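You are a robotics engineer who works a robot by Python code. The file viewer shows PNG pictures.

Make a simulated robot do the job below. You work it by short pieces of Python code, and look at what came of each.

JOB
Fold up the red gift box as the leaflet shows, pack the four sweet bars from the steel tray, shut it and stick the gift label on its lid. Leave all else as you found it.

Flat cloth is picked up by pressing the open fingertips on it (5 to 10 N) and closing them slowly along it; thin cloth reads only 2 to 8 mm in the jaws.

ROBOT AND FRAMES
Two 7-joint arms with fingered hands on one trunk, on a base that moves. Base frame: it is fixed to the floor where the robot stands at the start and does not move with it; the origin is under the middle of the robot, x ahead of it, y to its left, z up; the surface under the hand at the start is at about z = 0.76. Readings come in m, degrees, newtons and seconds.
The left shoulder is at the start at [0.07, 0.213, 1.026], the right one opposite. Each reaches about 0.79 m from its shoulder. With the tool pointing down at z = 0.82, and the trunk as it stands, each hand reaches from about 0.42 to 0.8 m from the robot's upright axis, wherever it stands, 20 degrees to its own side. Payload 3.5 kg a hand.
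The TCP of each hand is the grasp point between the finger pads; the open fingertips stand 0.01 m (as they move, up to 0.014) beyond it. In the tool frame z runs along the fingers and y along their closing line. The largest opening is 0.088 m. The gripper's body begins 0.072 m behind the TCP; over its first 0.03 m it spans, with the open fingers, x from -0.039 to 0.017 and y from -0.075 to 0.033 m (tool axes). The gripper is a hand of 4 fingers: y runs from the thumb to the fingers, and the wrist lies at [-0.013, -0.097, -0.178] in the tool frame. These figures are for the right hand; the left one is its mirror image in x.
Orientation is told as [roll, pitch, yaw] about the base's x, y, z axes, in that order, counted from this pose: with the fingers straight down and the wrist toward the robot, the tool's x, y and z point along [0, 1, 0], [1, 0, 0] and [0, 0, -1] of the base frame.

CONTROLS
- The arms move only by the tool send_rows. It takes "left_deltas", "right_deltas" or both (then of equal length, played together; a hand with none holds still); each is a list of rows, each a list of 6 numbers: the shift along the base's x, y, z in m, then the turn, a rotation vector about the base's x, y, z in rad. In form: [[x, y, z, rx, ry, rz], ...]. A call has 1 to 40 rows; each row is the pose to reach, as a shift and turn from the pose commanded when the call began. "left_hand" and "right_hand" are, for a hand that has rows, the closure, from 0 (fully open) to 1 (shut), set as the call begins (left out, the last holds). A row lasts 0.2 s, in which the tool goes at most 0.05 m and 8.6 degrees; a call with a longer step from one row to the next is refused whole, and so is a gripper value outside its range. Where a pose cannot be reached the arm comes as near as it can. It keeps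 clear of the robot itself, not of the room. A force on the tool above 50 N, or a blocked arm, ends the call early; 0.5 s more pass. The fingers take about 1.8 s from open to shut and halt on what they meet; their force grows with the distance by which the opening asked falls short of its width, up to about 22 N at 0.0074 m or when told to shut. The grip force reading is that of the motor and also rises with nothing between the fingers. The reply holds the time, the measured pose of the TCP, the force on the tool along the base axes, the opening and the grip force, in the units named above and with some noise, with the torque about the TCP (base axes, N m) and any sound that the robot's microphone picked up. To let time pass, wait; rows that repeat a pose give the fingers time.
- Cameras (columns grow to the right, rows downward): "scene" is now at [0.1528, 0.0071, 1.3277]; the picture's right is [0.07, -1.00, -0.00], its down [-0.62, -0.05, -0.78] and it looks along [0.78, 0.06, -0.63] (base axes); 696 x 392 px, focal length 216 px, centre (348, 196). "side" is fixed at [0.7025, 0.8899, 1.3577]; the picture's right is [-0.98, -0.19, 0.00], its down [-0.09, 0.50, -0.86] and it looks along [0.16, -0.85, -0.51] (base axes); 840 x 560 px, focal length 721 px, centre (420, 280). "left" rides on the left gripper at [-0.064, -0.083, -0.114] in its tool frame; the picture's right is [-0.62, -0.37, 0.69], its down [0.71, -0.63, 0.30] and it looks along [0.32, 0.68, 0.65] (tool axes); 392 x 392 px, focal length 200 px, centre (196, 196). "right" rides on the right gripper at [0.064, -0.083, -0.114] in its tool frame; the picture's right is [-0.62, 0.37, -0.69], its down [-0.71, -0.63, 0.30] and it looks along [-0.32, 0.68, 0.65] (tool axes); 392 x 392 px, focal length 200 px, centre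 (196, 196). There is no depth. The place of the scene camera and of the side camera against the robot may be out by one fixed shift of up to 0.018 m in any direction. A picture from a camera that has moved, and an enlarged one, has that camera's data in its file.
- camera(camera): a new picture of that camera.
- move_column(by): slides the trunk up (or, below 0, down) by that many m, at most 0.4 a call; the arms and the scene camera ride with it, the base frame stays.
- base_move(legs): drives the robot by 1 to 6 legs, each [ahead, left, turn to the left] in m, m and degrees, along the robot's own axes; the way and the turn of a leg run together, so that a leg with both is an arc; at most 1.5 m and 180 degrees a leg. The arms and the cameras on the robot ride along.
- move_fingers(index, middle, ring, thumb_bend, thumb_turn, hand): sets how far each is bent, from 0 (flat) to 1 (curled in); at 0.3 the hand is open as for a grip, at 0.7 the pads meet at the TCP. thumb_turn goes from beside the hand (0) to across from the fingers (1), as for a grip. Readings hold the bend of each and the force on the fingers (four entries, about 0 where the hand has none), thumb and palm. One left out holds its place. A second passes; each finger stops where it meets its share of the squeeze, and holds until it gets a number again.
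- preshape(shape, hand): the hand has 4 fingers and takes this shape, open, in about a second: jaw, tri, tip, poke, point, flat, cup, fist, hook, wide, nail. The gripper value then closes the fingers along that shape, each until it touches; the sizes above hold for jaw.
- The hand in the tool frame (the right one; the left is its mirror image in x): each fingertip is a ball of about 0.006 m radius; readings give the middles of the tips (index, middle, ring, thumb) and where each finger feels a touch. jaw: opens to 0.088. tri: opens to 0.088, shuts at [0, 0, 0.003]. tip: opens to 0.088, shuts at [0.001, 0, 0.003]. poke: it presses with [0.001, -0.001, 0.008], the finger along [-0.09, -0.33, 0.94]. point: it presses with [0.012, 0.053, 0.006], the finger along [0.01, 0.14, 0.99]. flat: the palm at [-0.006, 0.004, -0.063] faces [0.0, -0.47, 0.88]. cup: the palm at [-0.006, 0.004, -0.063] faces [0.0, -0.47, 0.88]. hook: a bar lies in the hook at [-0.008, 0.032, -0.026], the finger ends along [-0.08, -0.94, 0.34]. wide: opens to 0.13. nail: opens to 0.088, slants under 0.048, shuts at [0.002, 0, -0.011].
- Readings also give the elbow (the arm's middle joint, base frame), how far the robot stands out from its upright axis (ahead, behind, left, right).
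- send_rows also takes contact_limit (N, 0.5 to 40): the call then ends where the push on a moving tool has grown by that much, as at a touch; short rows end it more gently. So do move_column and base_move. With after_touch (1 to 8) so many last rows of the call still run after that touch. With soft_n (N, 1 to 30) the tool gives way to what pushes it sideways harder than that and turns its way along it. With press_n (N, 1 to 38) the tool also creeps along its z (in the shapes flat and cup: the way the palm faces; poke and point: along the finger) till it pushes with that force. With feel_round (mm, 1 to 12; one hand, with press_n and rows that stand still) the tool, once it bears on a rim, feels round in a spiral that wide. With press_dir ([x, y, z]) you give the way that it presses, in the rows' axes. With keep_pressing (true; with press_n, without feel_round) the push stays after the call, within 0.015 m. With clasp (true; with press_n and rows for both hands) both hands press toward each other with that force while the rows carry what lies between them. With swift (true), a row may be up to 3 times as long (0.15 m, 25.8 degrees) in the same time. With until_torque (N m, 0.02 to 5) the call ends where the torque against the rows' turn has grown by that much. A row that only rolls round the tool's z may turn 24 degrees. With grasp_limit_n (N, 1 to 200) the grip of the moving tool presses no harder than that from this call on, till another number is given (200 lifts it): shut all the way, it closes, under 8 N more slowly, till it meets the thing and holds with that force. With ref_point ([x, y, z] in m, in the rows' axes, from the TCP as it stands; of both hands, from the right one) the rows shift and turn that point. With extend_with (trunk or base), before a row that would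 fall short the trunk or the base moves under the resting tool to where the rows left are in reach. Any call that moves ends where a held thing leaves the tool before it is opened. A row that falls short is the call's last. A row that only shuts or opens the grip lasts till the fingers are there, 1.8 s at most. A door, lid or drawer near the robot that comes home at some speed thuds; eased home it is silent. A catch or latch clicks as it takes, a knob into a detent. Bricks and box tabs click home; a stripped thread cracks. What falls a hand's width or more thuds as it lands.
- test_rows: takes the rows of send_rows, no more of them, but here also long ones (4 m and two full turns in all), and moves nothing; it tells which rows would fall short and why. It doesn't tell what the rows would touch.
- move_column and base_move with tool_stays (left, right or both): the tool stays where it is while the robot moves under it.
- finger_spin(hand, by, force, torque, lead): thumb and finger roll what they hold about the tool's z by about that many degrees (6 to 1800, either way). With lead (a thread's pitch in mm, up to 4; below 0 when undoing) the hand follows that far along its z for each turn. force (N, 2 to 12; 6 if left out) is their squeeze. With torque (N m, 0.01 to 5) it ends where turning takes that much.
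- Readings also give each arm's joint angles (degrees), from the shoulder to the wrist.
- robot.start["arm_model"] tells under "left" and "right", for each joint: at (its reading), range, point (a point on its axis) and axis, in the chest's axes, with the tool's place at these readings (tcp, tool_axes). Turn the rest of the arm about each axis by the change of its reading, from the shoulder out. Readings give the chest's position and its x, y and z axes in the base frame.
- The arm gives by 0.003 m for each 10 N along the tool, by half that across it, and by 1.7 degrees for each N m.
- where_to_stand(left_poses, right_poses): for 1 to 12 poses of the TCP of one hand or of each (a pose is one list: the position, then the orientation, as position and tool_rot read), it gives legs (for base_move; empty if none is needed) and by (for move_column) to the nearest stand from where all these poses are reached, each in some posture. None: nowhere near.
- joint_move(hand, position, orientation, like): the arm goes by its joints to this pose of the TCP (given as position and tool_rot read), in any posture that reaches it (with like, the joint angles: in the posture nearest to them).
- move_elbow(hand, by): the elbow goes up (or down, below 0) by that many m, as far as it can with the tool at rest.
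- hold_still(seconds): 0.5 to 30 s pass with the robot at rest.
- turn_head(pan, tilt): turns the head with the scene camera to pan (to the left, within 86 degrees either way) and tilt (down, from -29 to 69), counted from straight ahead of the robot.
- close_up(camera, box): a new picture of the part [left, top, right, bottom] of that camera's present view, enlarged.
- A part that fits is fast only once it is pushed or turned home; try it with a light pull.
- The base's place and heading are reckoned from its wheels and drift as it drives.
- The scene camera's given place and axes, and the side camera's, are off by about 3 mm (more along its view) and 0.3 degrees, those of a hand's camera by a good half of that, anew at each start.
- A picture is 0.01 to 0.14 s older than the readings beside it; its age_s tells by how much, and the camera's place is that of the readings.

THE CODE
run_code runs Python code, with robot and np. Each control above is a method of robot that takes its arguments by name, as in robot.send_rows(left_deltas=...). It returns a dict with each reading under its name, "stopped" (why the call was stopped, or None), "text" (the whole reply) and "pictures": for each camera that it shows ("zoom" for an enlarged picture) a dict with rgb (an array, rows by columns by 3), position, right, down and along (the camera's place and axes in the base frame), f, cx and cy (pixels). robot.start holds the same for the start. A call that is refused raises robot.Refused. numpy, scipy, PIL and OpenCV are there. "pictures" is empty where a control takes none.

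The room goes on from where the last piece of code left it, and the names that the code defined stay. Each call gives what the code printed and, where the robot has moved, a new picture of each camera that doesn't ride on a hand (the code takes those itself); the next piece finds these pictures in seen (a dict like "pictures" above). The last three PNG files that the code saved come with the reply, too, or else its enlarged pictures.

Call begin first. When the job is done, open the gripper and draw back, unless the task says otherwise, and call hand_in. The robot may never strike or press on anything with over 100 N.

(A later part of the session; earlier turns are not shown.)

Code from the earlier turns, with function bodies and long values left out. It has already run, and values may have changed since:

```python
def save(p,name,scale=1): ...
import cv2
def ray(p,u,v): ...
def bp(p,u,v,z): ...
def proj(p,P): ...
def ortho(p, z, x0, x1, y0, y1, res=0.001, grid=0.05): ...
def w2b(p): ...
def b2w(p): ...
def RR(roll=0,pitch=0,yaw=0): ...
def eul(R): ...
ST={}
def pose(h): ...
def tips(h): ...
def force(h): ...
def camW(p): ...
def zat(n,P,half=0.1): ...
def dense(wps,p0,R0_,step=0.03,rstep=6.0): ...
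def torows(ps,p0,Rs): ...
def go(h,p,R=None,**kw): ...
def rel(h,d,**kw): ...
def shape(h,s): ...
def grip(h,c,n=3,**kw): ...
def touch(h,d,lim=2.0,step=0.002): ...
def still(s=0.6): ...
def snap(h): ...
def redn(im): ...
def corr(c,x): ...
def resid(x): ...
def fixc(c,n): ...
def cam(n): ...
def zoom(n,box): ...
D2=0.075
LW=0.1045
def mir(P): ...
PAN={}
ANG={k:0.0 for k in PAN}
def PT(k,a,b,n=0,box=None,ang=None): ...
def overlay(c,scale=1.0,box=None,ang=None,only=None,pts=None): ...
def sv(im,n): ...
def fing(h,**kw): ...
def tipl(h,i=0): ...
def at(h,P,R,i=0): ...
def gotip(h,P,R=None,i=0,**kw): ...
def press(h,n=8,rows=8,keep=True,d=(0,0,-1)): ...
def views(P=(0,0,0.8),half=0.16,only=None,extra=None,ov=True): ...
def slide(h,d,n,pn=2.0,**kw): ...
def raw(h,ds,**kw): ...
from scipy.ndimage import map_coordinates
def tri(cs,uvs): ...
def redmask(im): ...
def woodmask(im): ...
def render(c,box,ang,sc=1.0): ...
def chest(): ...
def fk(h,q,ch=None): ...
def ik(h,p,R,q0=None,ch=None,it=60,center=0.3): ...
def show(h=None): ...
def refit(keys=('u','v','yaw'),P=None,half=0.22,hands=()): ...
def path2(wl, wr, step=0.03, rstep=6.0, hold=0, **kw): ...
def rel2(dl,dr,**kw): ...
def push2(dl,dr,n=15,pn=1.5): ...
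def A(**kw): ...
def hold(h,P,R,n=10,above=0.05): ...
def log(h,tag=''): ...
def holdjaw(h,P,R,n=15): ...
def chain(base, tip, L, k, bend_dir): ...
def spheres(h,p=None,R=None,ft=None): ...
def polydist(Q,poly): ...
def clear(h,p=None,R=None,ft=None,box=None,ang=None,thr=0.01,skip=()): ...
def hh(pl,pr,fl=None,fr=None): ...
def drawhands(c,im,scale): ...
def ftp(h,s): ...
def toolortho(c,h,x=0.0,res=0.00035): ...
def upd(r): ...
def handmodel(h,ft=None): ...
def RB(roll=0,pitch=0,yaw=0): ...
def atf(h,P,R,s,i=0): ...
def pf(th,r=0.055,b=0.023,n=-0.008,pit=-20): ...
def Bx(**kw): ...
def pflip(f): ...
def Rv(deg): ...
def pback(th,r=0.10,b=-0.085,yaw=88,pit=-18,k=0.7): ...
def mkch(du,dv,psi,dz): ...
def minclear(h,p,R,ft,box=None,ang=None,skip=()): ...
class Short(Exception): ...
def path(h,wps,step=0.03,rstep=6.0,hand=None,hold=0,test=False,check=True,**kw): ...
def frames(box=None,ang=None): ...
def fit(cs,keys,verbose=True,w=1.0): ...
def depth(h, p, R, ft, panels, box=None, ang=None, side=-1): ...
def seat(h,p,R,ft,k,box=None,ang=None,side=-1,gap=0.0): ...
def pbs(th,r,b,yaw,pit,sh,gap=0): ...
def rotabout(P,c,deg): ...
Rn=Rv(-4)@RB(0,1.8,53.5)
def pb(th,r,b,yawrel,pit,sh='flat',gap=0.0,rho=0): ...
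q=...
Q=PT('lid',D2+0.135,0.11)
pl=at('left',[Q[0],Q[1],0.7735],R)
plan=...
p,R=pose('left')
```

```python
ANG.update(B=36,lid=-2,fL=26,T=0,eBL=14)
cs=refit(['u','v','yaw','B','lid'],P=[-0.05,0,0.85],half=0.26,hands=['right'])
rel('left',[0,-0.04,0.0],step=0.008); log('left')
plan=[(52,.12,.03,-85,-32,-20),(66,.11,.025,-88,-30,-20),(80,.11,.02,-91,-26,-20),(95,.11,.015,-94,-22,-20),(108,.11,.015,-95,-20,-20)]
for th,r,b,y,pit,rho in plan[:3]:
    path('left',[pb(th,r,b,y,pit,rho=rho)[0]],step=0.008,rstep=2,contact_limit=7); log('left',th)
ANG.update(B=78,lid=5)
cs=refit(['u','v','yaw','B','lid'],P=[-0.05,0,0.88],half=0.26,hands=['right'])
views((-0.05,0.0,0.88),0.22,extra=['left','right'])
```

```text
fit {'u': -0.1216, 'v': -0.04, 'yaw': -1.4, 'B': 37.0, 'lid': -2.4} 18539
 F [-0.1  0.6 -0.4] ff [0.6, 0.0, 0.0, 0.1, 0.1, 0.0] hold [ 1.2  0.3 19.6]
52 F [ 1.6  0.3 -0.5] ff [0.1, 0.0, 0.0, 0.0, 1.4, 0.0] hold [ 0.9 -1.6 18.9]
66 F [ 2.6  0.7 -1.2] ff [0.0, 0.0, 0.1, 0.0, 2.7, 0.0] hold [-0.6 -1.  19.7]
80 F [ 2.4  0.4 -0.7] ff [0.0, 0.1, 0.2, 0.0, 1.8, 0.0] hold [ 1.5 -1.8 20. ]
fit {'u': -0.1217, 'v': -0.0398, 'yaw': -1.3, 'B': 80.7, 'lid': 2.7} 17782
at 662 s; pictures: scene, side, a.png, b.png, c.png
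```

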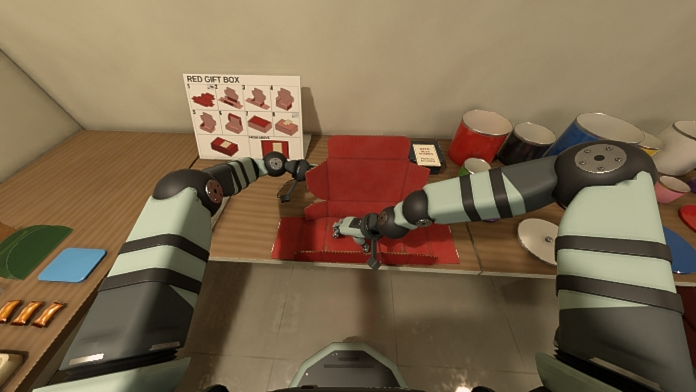

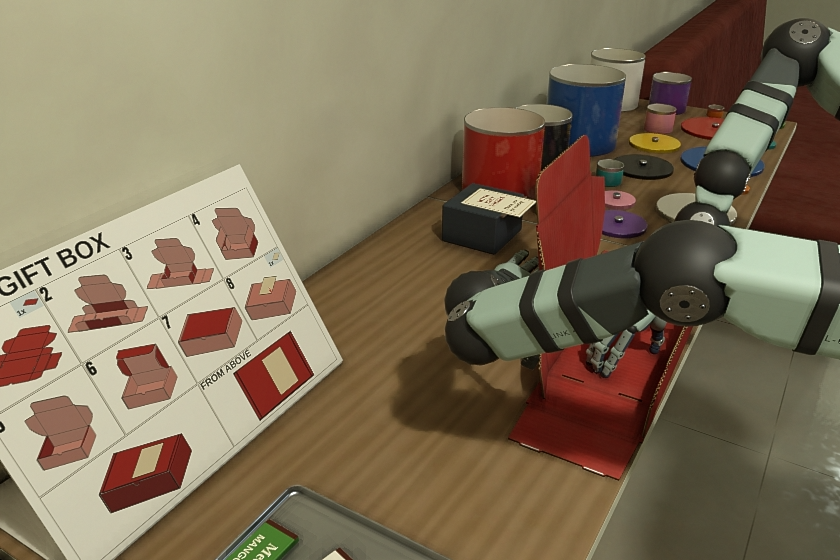

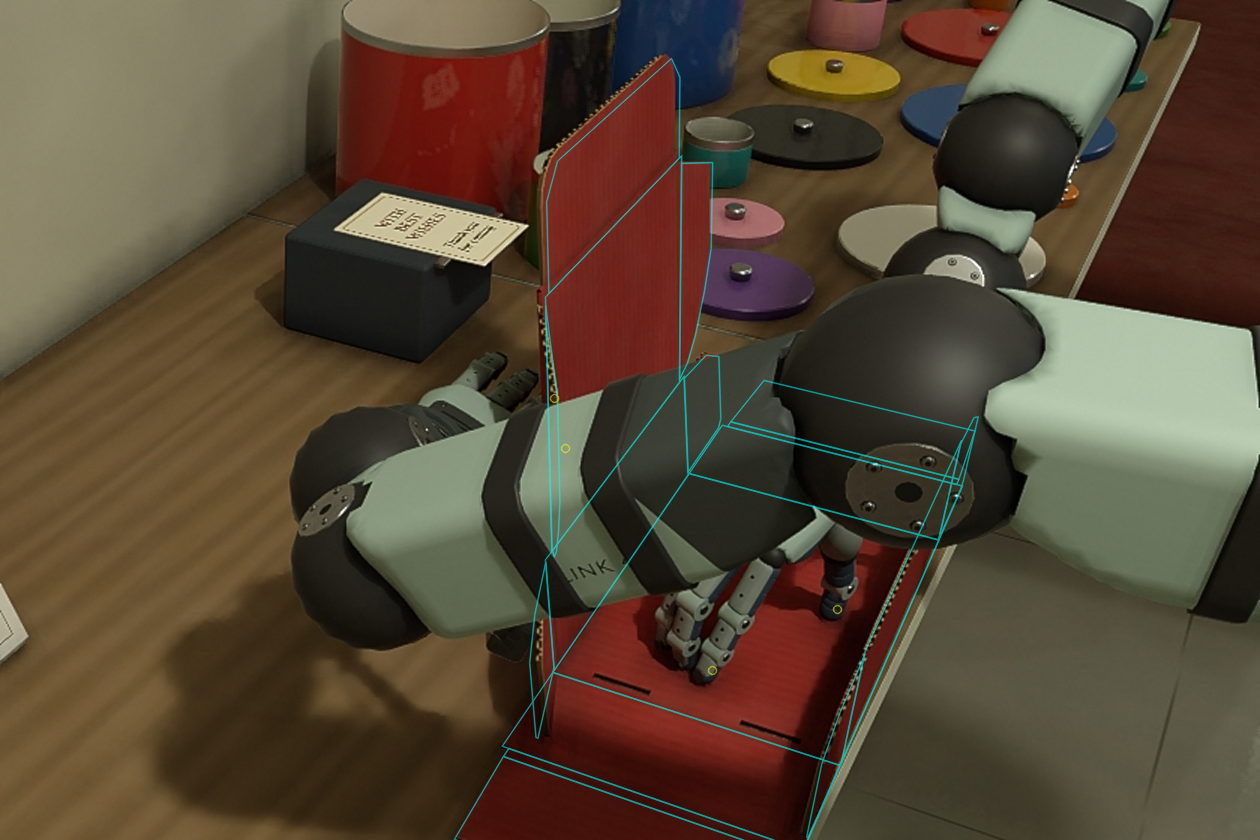

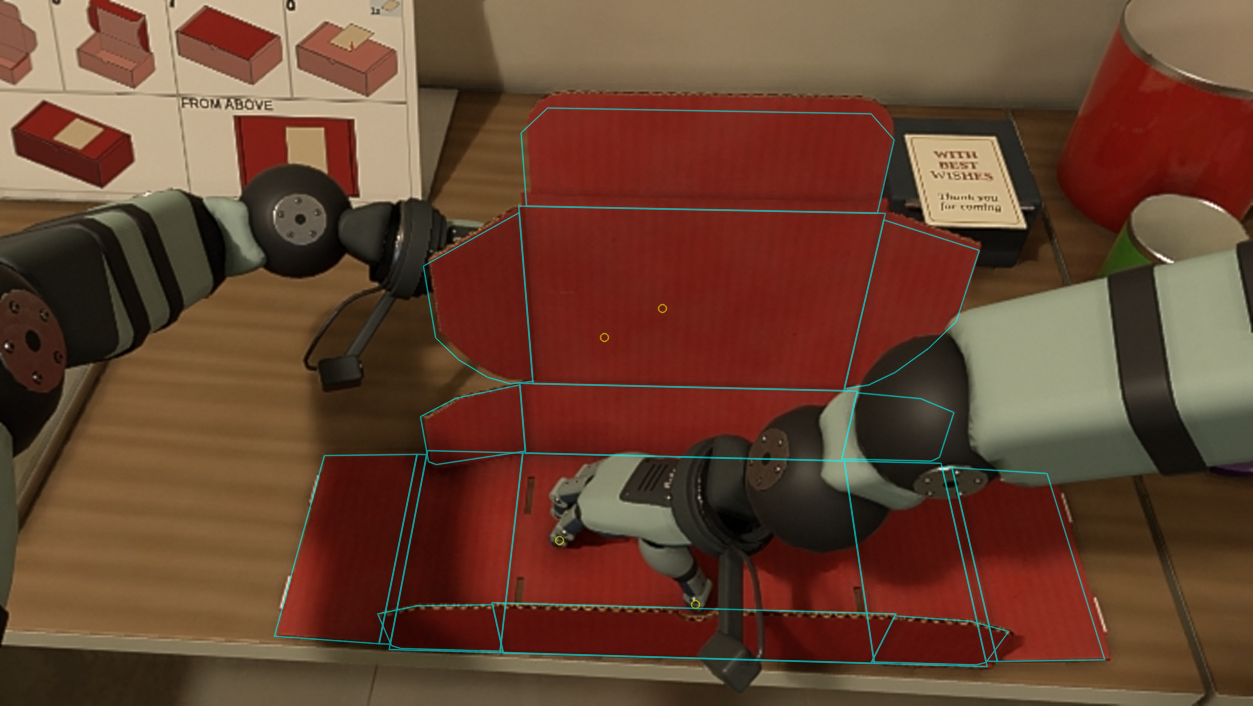

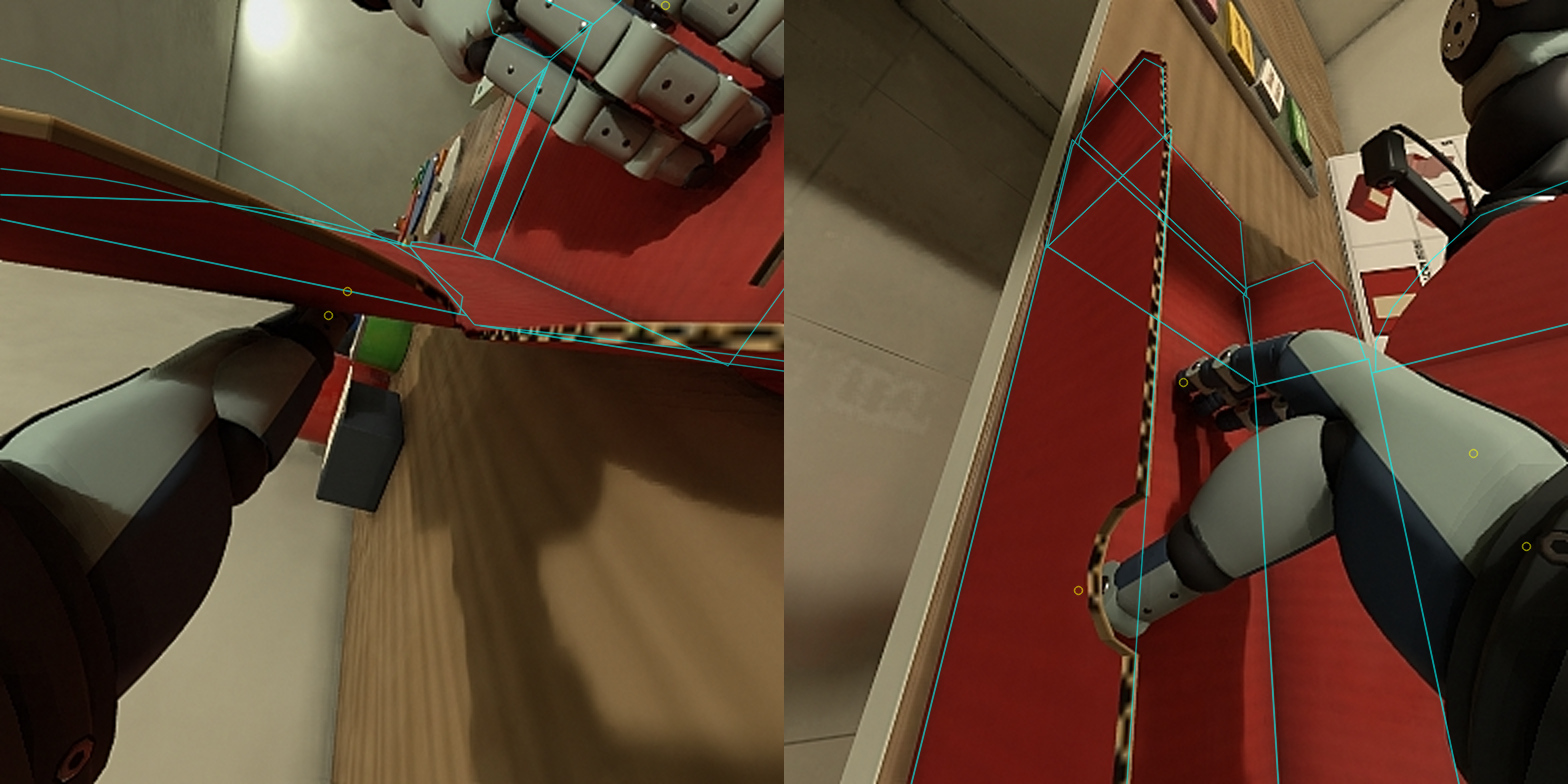

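```python
for th in(105,110,115,120): print(th,clear('right',ang=A(B=th,lid=4,T=0),thr=0.03))
for th,r,b,y,pit,rho in [(95,.105,.015,-93,-22,-20),(106,.10,.015,-94,-20,-20),(115,.10,.015,-94,-18,-20)]:
    pl,a=pb(th,r,b,y,pit,rho=rho); print(clear('left',*pl,None,None,a,thr=0.008))
    path('left',[pl],step=0.008,rstep=2,contact_limit=6); log('left',th)
ANG.update(B=113,lid=4)
cs=refit(['u','v','yaw','B','lid'],P=[-0.08,0,0.88],half=0.26,hands=[])
views((-0.1,0.0,0.88),0.22,extra=['left','right'])
```

```text
105 {'floor': ('t3', -1), 'F': ('t1', 22), 'B': ('r1', 29), 'SL': ('i3', 27), 'lid': ('palm', 27), 'table': ('t3', 3)}
110 {'floor': ('t3', -1), 'F': ('t1', 22), 'B': ('r1', 23), 'SL': ('i3', 27), 'lid': ('wrist', 18), 'T': ('wrist', 16), 'table': ('t3', 3)}
115 {'floor': ('t3', -1), 'F': ('t1', 22), 'B': ('r1', 18), 'SL': ('i3', 27), 'lid': ('wrist', 0), 'T': ('wrist', -4), 'fR': ('wrist', 24), 'table': ('t3', 3)}
120 {'floor': ('t3', -1), 'F': ('t1', 22), 'B': ('r1', 12), 'SL': ('i3', 27), 'lid': ('wrist', -19), 'T': ('wrist', -23), 'fL': ('m1', 29), 'fR': ('wrist', 16), 'table': ('t3', 3)}
{'lid': ('t3', -1)}
95 F [ 0.6  0.2 -1. ] ff [0.0, 0.0, 0.0, 0.0, 1.5, 0.0] hold [-0.6 -2.2 20.8]
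{'lid': ('t3', 6)}
106 F [ 4.1 -0.5  0.1] ff [0.1, 0.0, 0.0, 0.0, 3.9, 0.0] hold [ 0.3  0.2 20. ]
{}
115 F [7.4 1.2 2.6] ff [0.0, 0.0, 0.0, 0.0, 7.7, 0.0] hold [-0.8 -1.4 20.8]
fit {'u': -0.1203, 'v': -0.0422, 'yaw': -1.4, 'B': 108.3, 'lid': 6.3} 10608
at 676 s; pictures: scene, side, a.png, b.png, c.png
```

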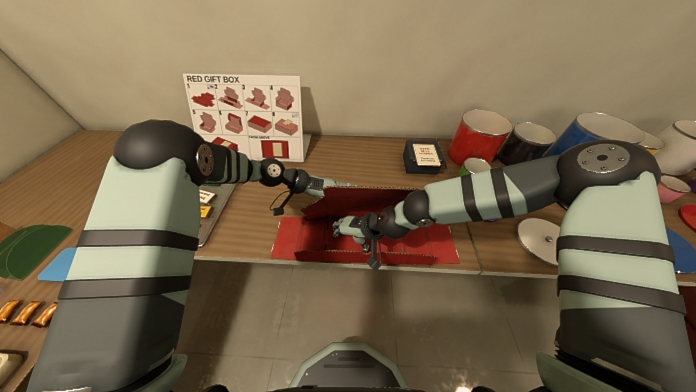

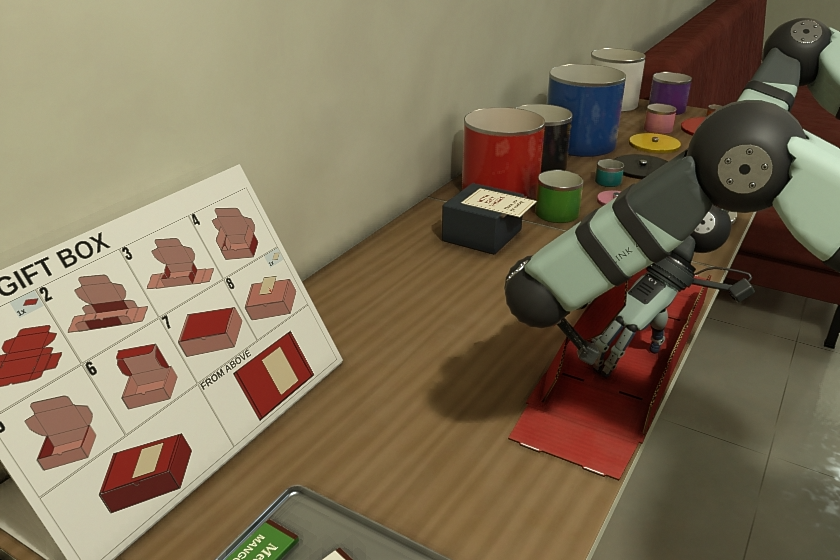

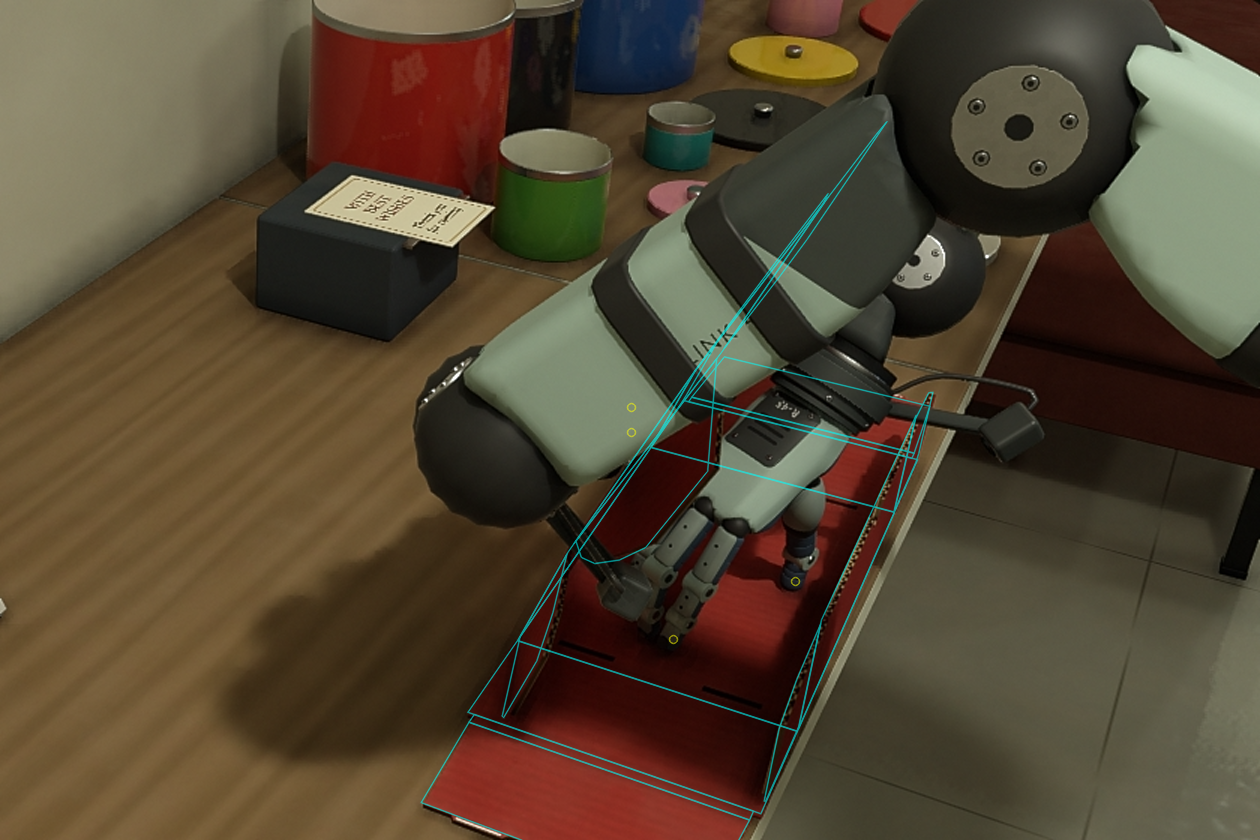

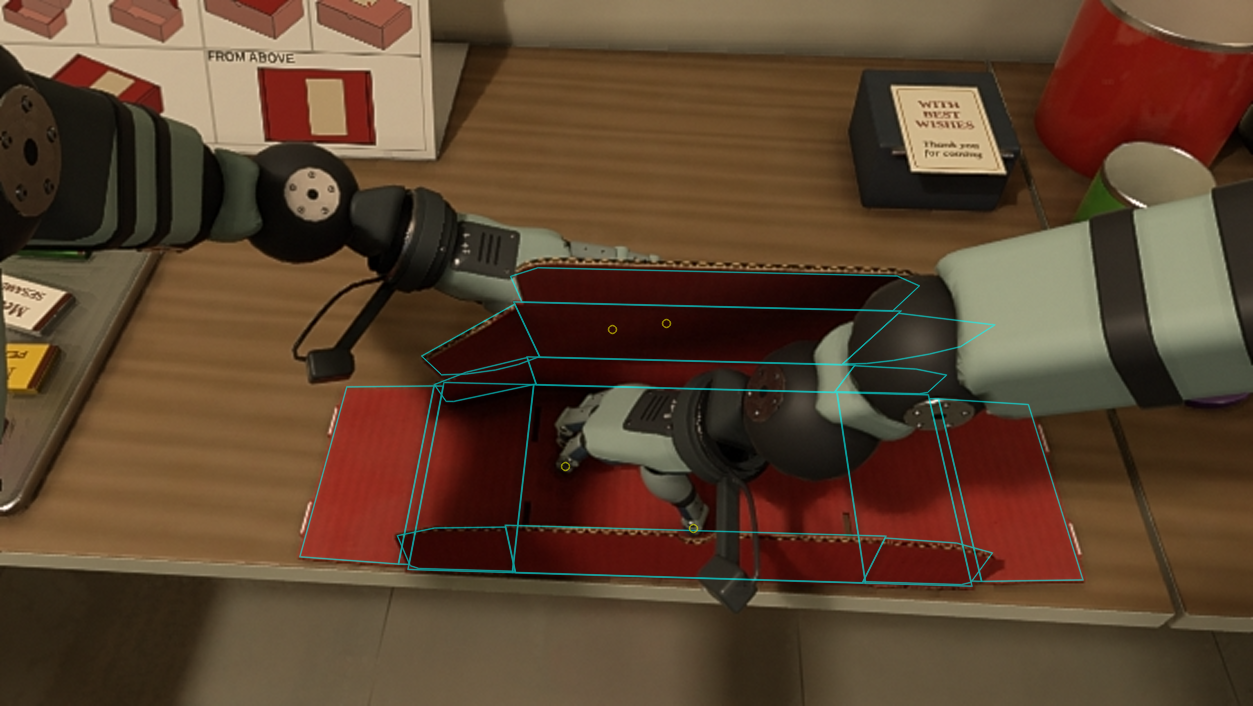

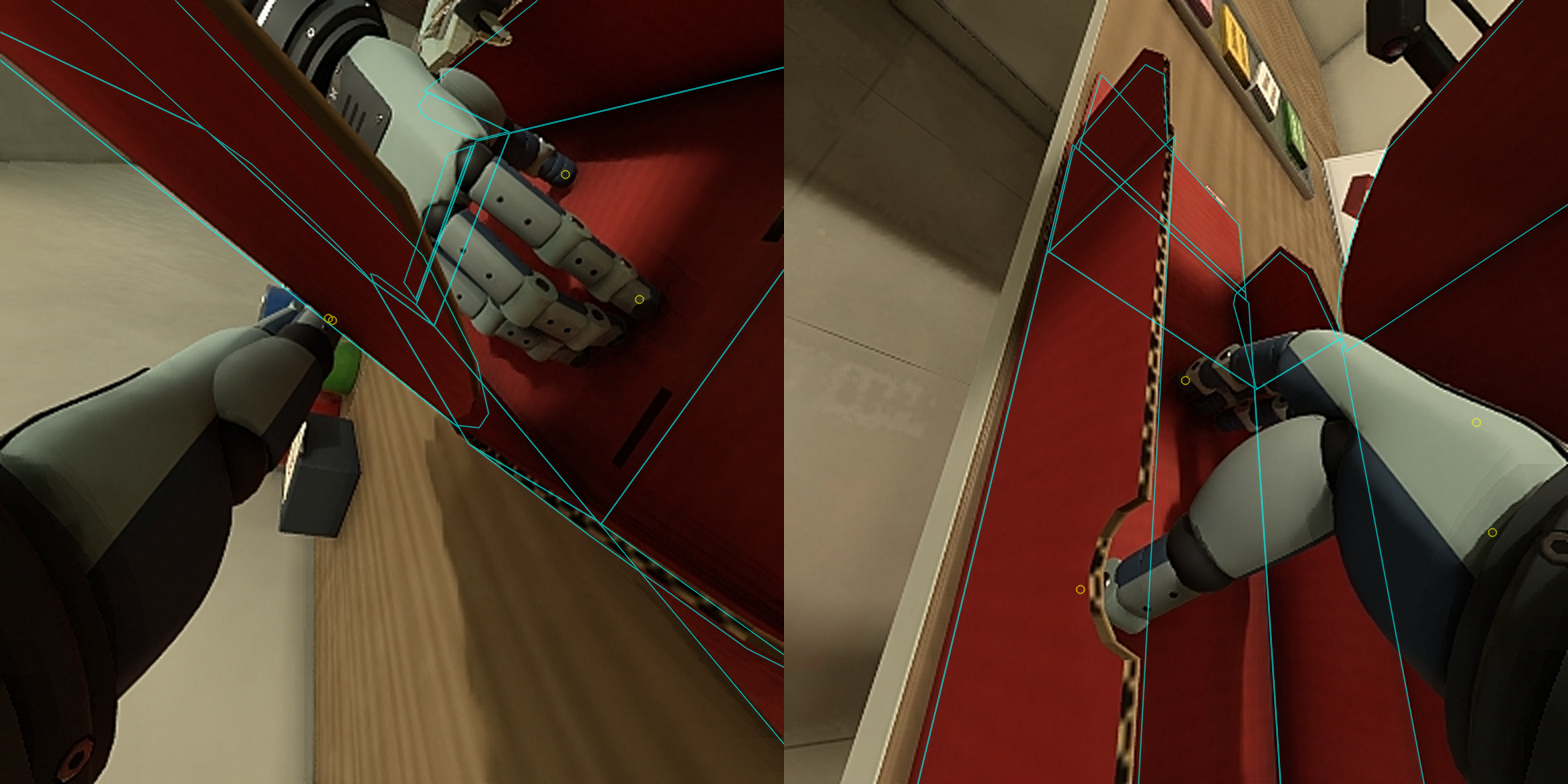

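```python
for th,r,b,y,pit,rho in [(105,.10,.015,-94,-20,-20),(92,.10,.015,-94,-20,-20),(78,.105,.02,-92,-22,-20),(66,.11,.025,-88,-26,-20)]:
    path('left',[pb(th,r,b,y,pit,rho=rho)[0]],step=0.008,rstep=2); log('left',th)
rel('left',[0.0,0.16,0.0],step=0.02); go('left',[-0.08,0.33,0.93],RR(0,-5,-60))
ANG.update(B=80,lid=0)
cs=refit(['u','v','yaw','B','lid','fL','eBL','F'],P=[-0.08,0,0.88],half=0.26,hands=['left'])
views((-0.1,0.0,0.88),0.22,extra=['left','right'])
```

```text
105 F [2.  0.4 1. ] ff [0.1, 0.0, 0.1, 0.0, 2.3, 0.1] hold [-0.2 -1.1 18.1]
92 F [ 0.6 -0.9  0.5] ff [0.0, 0.0, 0.1, 0.1, 0.5, 0.1] hold [-1.3 -0.5 19.5]
78 F [-0.2  1.1 -0.3] ff [0.0, 0.0, 0.0, 0.1, 0.1, 0.0] hold [-0.4  0.4 18.5]
66 F [-0.2 -0.2 -0.5] ff [0.0, 0.0, 0.0, 0.0, 0.1, 0.0] hold [-0.2  0.4 18.4]
fit {'u': -0.122, 'v': -0.0426, 'yaw': -1.5, 'B': 84.6, 'lid': -1.3, 'fL': 29.8, 'eBL': 16.7, 'F': 95.0} 13517
at 699 s; pictures: scene, side, a.png, b.png, c.png
```

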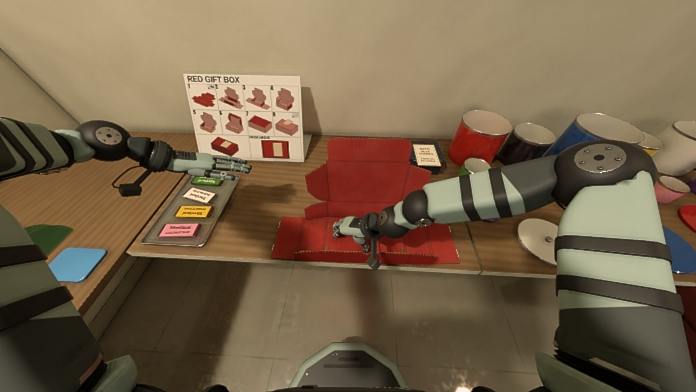

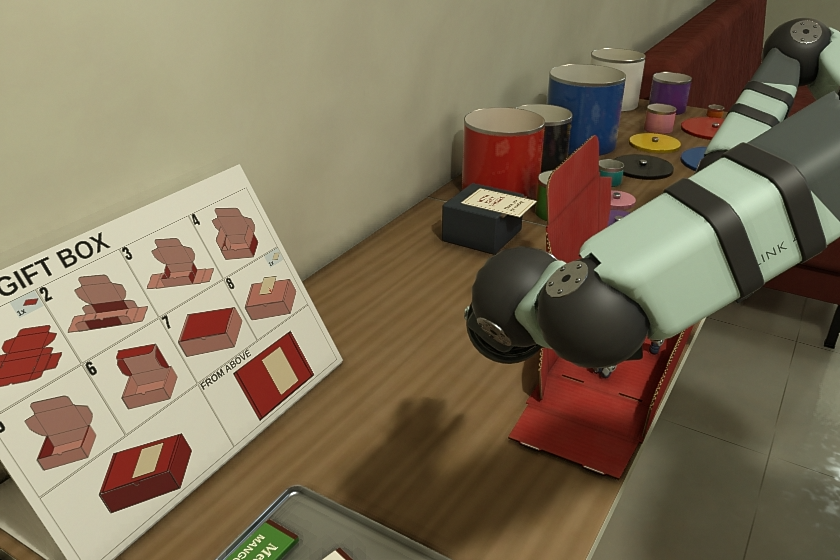

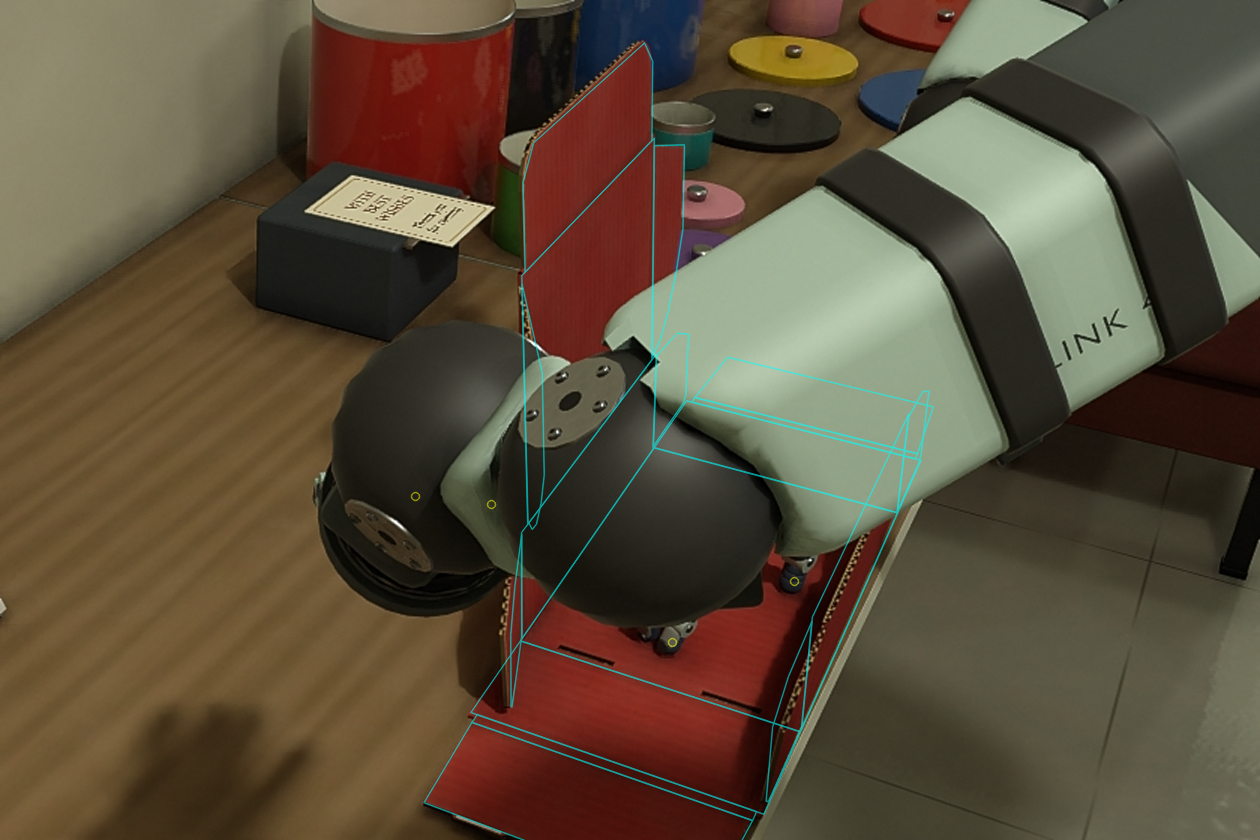

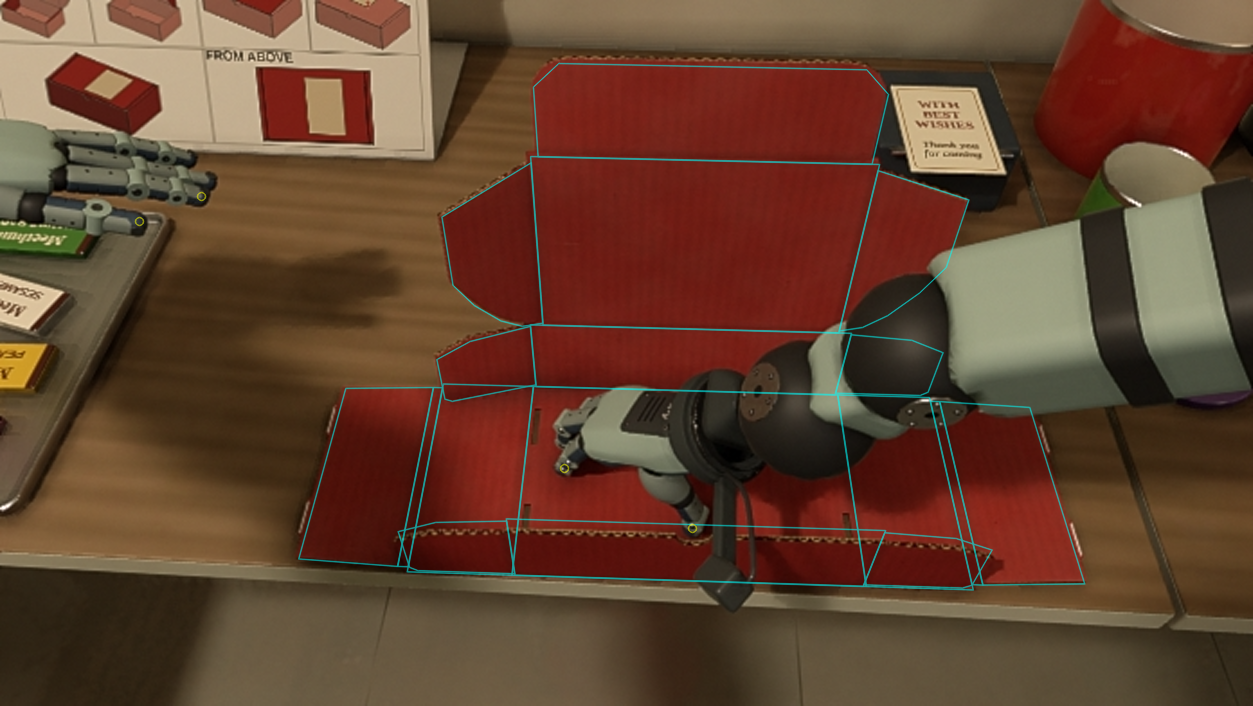

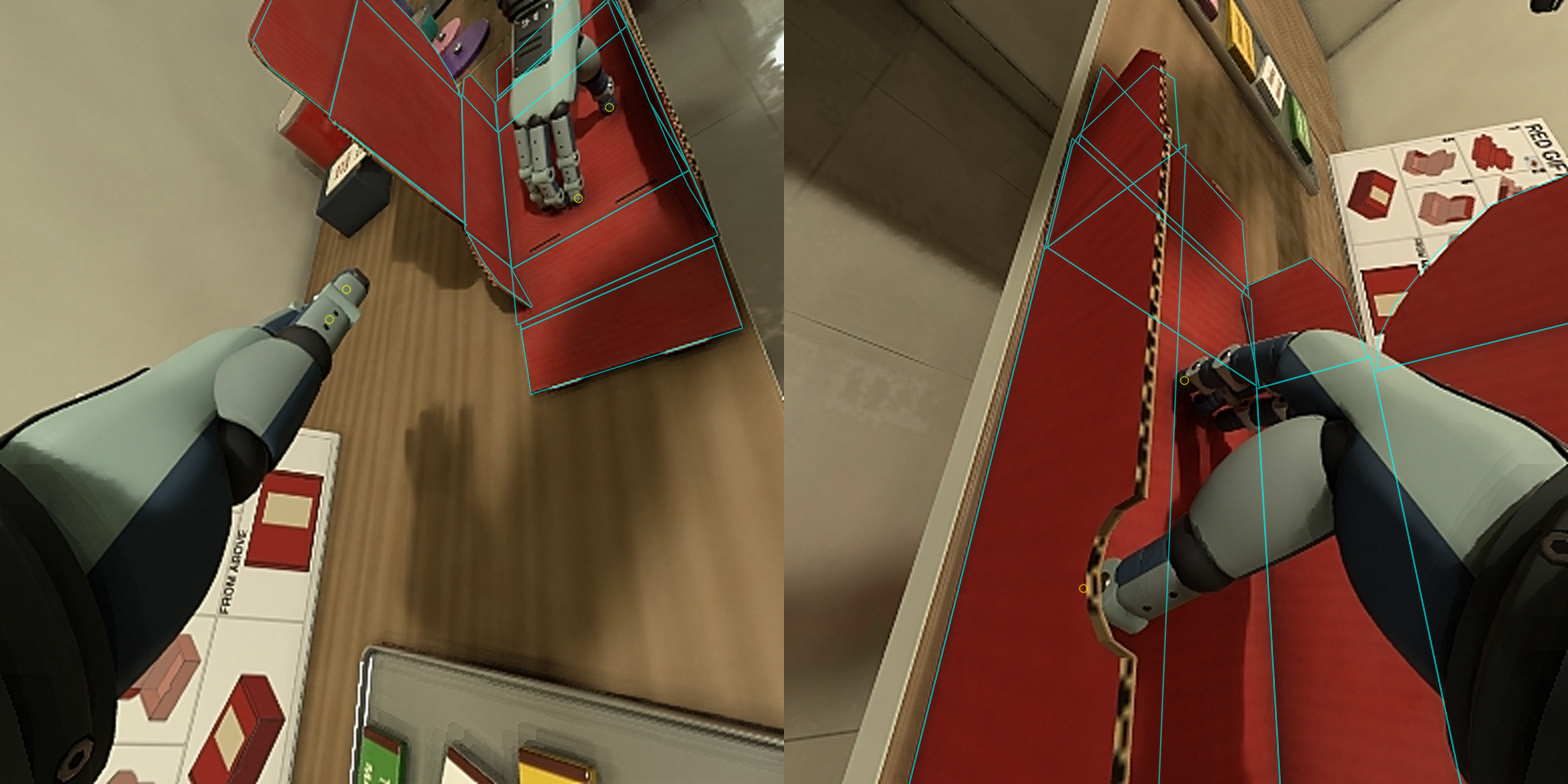

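```python
def scan(cs,k,edges,rng,verbose=True):
    # 1-D search of a hinge angle by the cut edges (non-red lines)
    sc=[]
    ims=[cv2.GaussianBlur(1-redmask(c['rgb']),(0,0),1.0)-cv2.GaussianBlur(1-redmask(c['rgb']),(0,0),5.0) for c in cs]
    for th in rng:
        T=frames(None,A(**{k:th})); s=0
        for pk,i,j in edges:
            R,t=T[pk]; a=np.array(PAN[pk][3][i]+(-0.001,)); b=np.array(PAN[pk][3][j]+(-0.001,)); P=(a+(b-a)*np.linspace(0,1,30)[:,None])@R.T+t
            for c,im in zip(cs,ims):
                uv=proj(c,P); s+=map_coordinates(im,[uv[:,1],uv[:,0]],order=1).sum()
        sc.append(s)
    ANG[k]=float(rng[int(np.argmax(sc))])
    if verbose: print('scan',k,ANG[k],round(max(sc),1))
ANG.update(B=83,lid=0)
cs=[zat('side',[-0.12,0,0.8],0.13),zat('scene',[-0.12,-0.04,0.8],0.16)]
scan(cs,'F',[('F',1,2)],np.arange(75,100,0.5))
shape('left','jaw')
OPEN=lambda c: 0.1-0.089*c   # rough tip-centre distance against closure
def flap_pose(th):
    a=A(fL=th); Pt=PT('fL',D2+0.17,LW+0.048,0.0075,None,a); Pi=PT('lid',D2+0.17,LW+0.004,-0.0085,None,a)
    d=Pi-Pt; yaw=np.degrees(np.arctan2(d[1],d[0])); R=RR(0,0,yaw); return Pt,Pi,np.linalg.norm(d),yaw,a
for cl in(0.3,0.4,0.5,0.6):
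    grip('left',cl,6); print(cl,ST['left_fingertips'])
for th in(45,30,15,0,-15): print(th,flap_pose(th)[:4])
```

```text
scan F 90.0 14.7
0.3 [[-0.0046, 0.0368, 0.0029], [0.0085, 0.037, 0.0025], [0.0226, 0.0369, -0.0004], [0.0006, -0.0368, 0.0025]]
0.4 [[-0.0051, 0.0325, 0.0026], [0.0106, 0.0335, 0.0042], [0.0228, 0.033, 0.0], [0.0, -0.0338, 0.0028]]
0.5 [[-0.0052, 0.0269, 0.0036], [0.0093, 0.0282, 0.0039], [0.0233, 0.0281, -0.0004], [-0.0003, -0.0282, 0.0025]]
0.6 [[-0.0044, 0.0242, 0.0032], [0.0097, 0.0245, 0.0028], [0.0228, 0.024, 0.0], [0.0003, -0.0257, 0.0034]]
45 (array([-0.0618,  0.089 ,  0.9365]), array([-0.0151,  0.0631,  0.9307]), np.float64(0.053726647494004916), np.float64(-28.944713488036413))
30 (array([-0.0529,  0.098 ,  0.9354]), array([-0.0151,  0.0631,  0.9307]), np.float64(0.0516174823478373), np.float64(-42.62059112273095))
15 (array([-0.042 ,  0.1043,  0.9341]), array([-0.0151,  0.0631,  0.9307]), np.float64(0.04926931610106501), np.float64(-56.805559341524805))
0 (array([-0.0298,  0.1075,  0.9326]), array([-0.0151,  0.0631,  0.9307]), np.float64(0.0468187996428785), np.float64(-71.62847308843692))
-15 (array([-0.0172,  0.1075,  0.9311]), array([-0.0151,  0.0631,  0.9307]), np.float64(0.044429883434992795), np.float64(-87.21928111490725))
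at 712 s; pictures: scene, side, 784_zoom.png, 786_zoom.png
```

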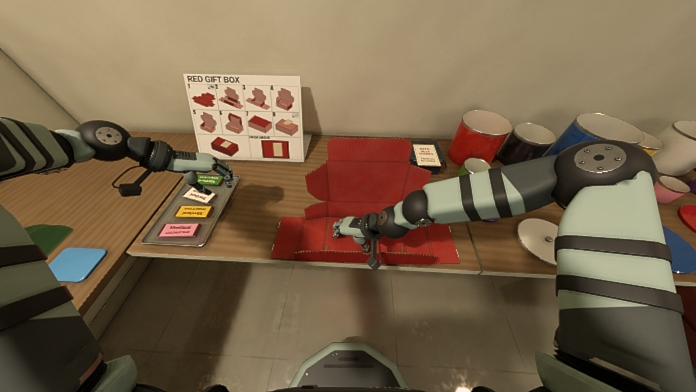

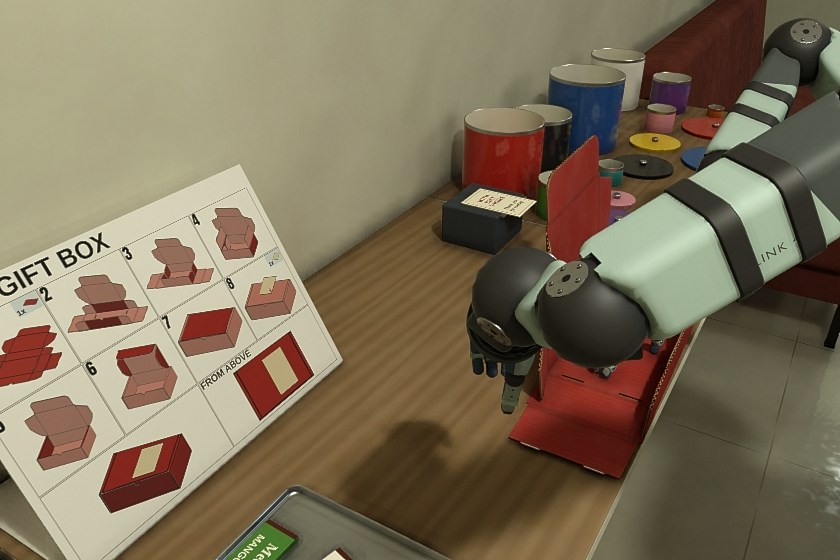

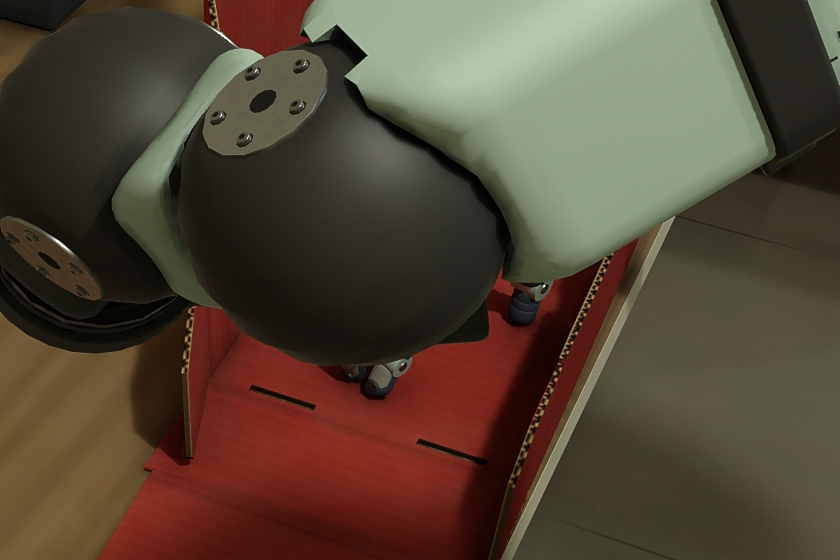

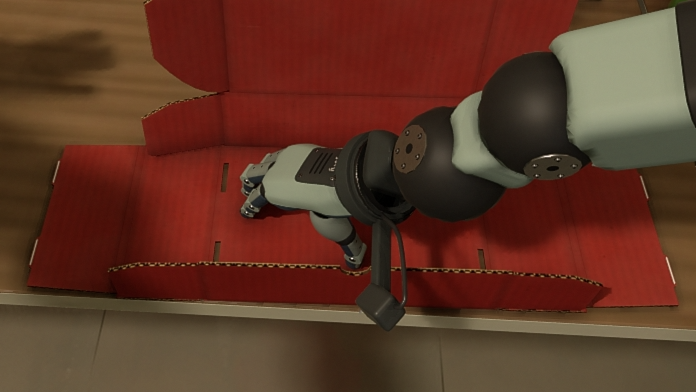

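```python
def fp(th,back=0.0,dz=0.0):
    Pt,Pi,d,yaw,a=flap_pose(th); v=tipl('left',0)-tipl('left',3); off=np.degrees(np.arctan2(v[0],v[1]))
    R=RR(0,0,yaw-off); return at('left',Pi+[back,0.002,dz],R)
for th,bk,dz in[(55,0.008,0.05),(55,0.008,0),(30,0,0),(0,0,0),(-15,0,0)]:
    pl=fp(th,bk,dz); print(th,clear('left',*pl,None,None,A(fL=min(th,30))),ik('left',*pl)[3].round(),hh(pl,pose('right')))
path('left',[(fp(55,0.008,0.07)[0]+[0,0.08,0],fp(55)[1]),fp(55,0.008,0.06)])
path('left',[fp(55,0.008,0.0)],step=0.01,contact_limit=3); show('left')
views((-0.05,0.05,0.92),0.12,extra=['left','right'])
```

```text
55 {'lid': ('i3', 8), 'T': ('i1', 7)} 29.0 ('t3', 'palm', 149)
55 {'lid': ('i1', 9), 'T': ('palm', -2), 'fL': ('t3', 9)} 34.0 ('t3', 'palm', 112)
30 {'lid': ('i1', 0), 'T': ('i1', -3), 'fL': ('t3', -1)} 28.0 ('t3', 'palm', 124)
0 {'lid': ('i1', -4), 'T': ('i1', -4), 'fL': ('i1', -1)} 30.0 ('i3', 'palm', 125)
-15 {'lid': ('i1', -7), 'T': ('i1', -7), 'fL': ('i1', -2)} 33.0 ('i3', 'palm', 125)
left p [-0.0313  0.076   0.9328] rpy [  0.    0.4 -14.6] F [0.3 1.  0.6] ff [0.0, 0.0, 0.1, 0.1, 0.1, 0.8] w 0.0356 jaw
   right_touch: [-, [-0.0059, 0.0529, 0.0088], -, [0.0036, -0.0531, 0.0061]]
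   q [154.9, -10.1, 9.4, 105.2, -5.2, -11.4, 2.6] [115.0, 22.7, 48.7, 117.6, 19.9, 13.5, -64.4]
at 725 s; pictures: scene, side, a.png, b.png, c.png
```

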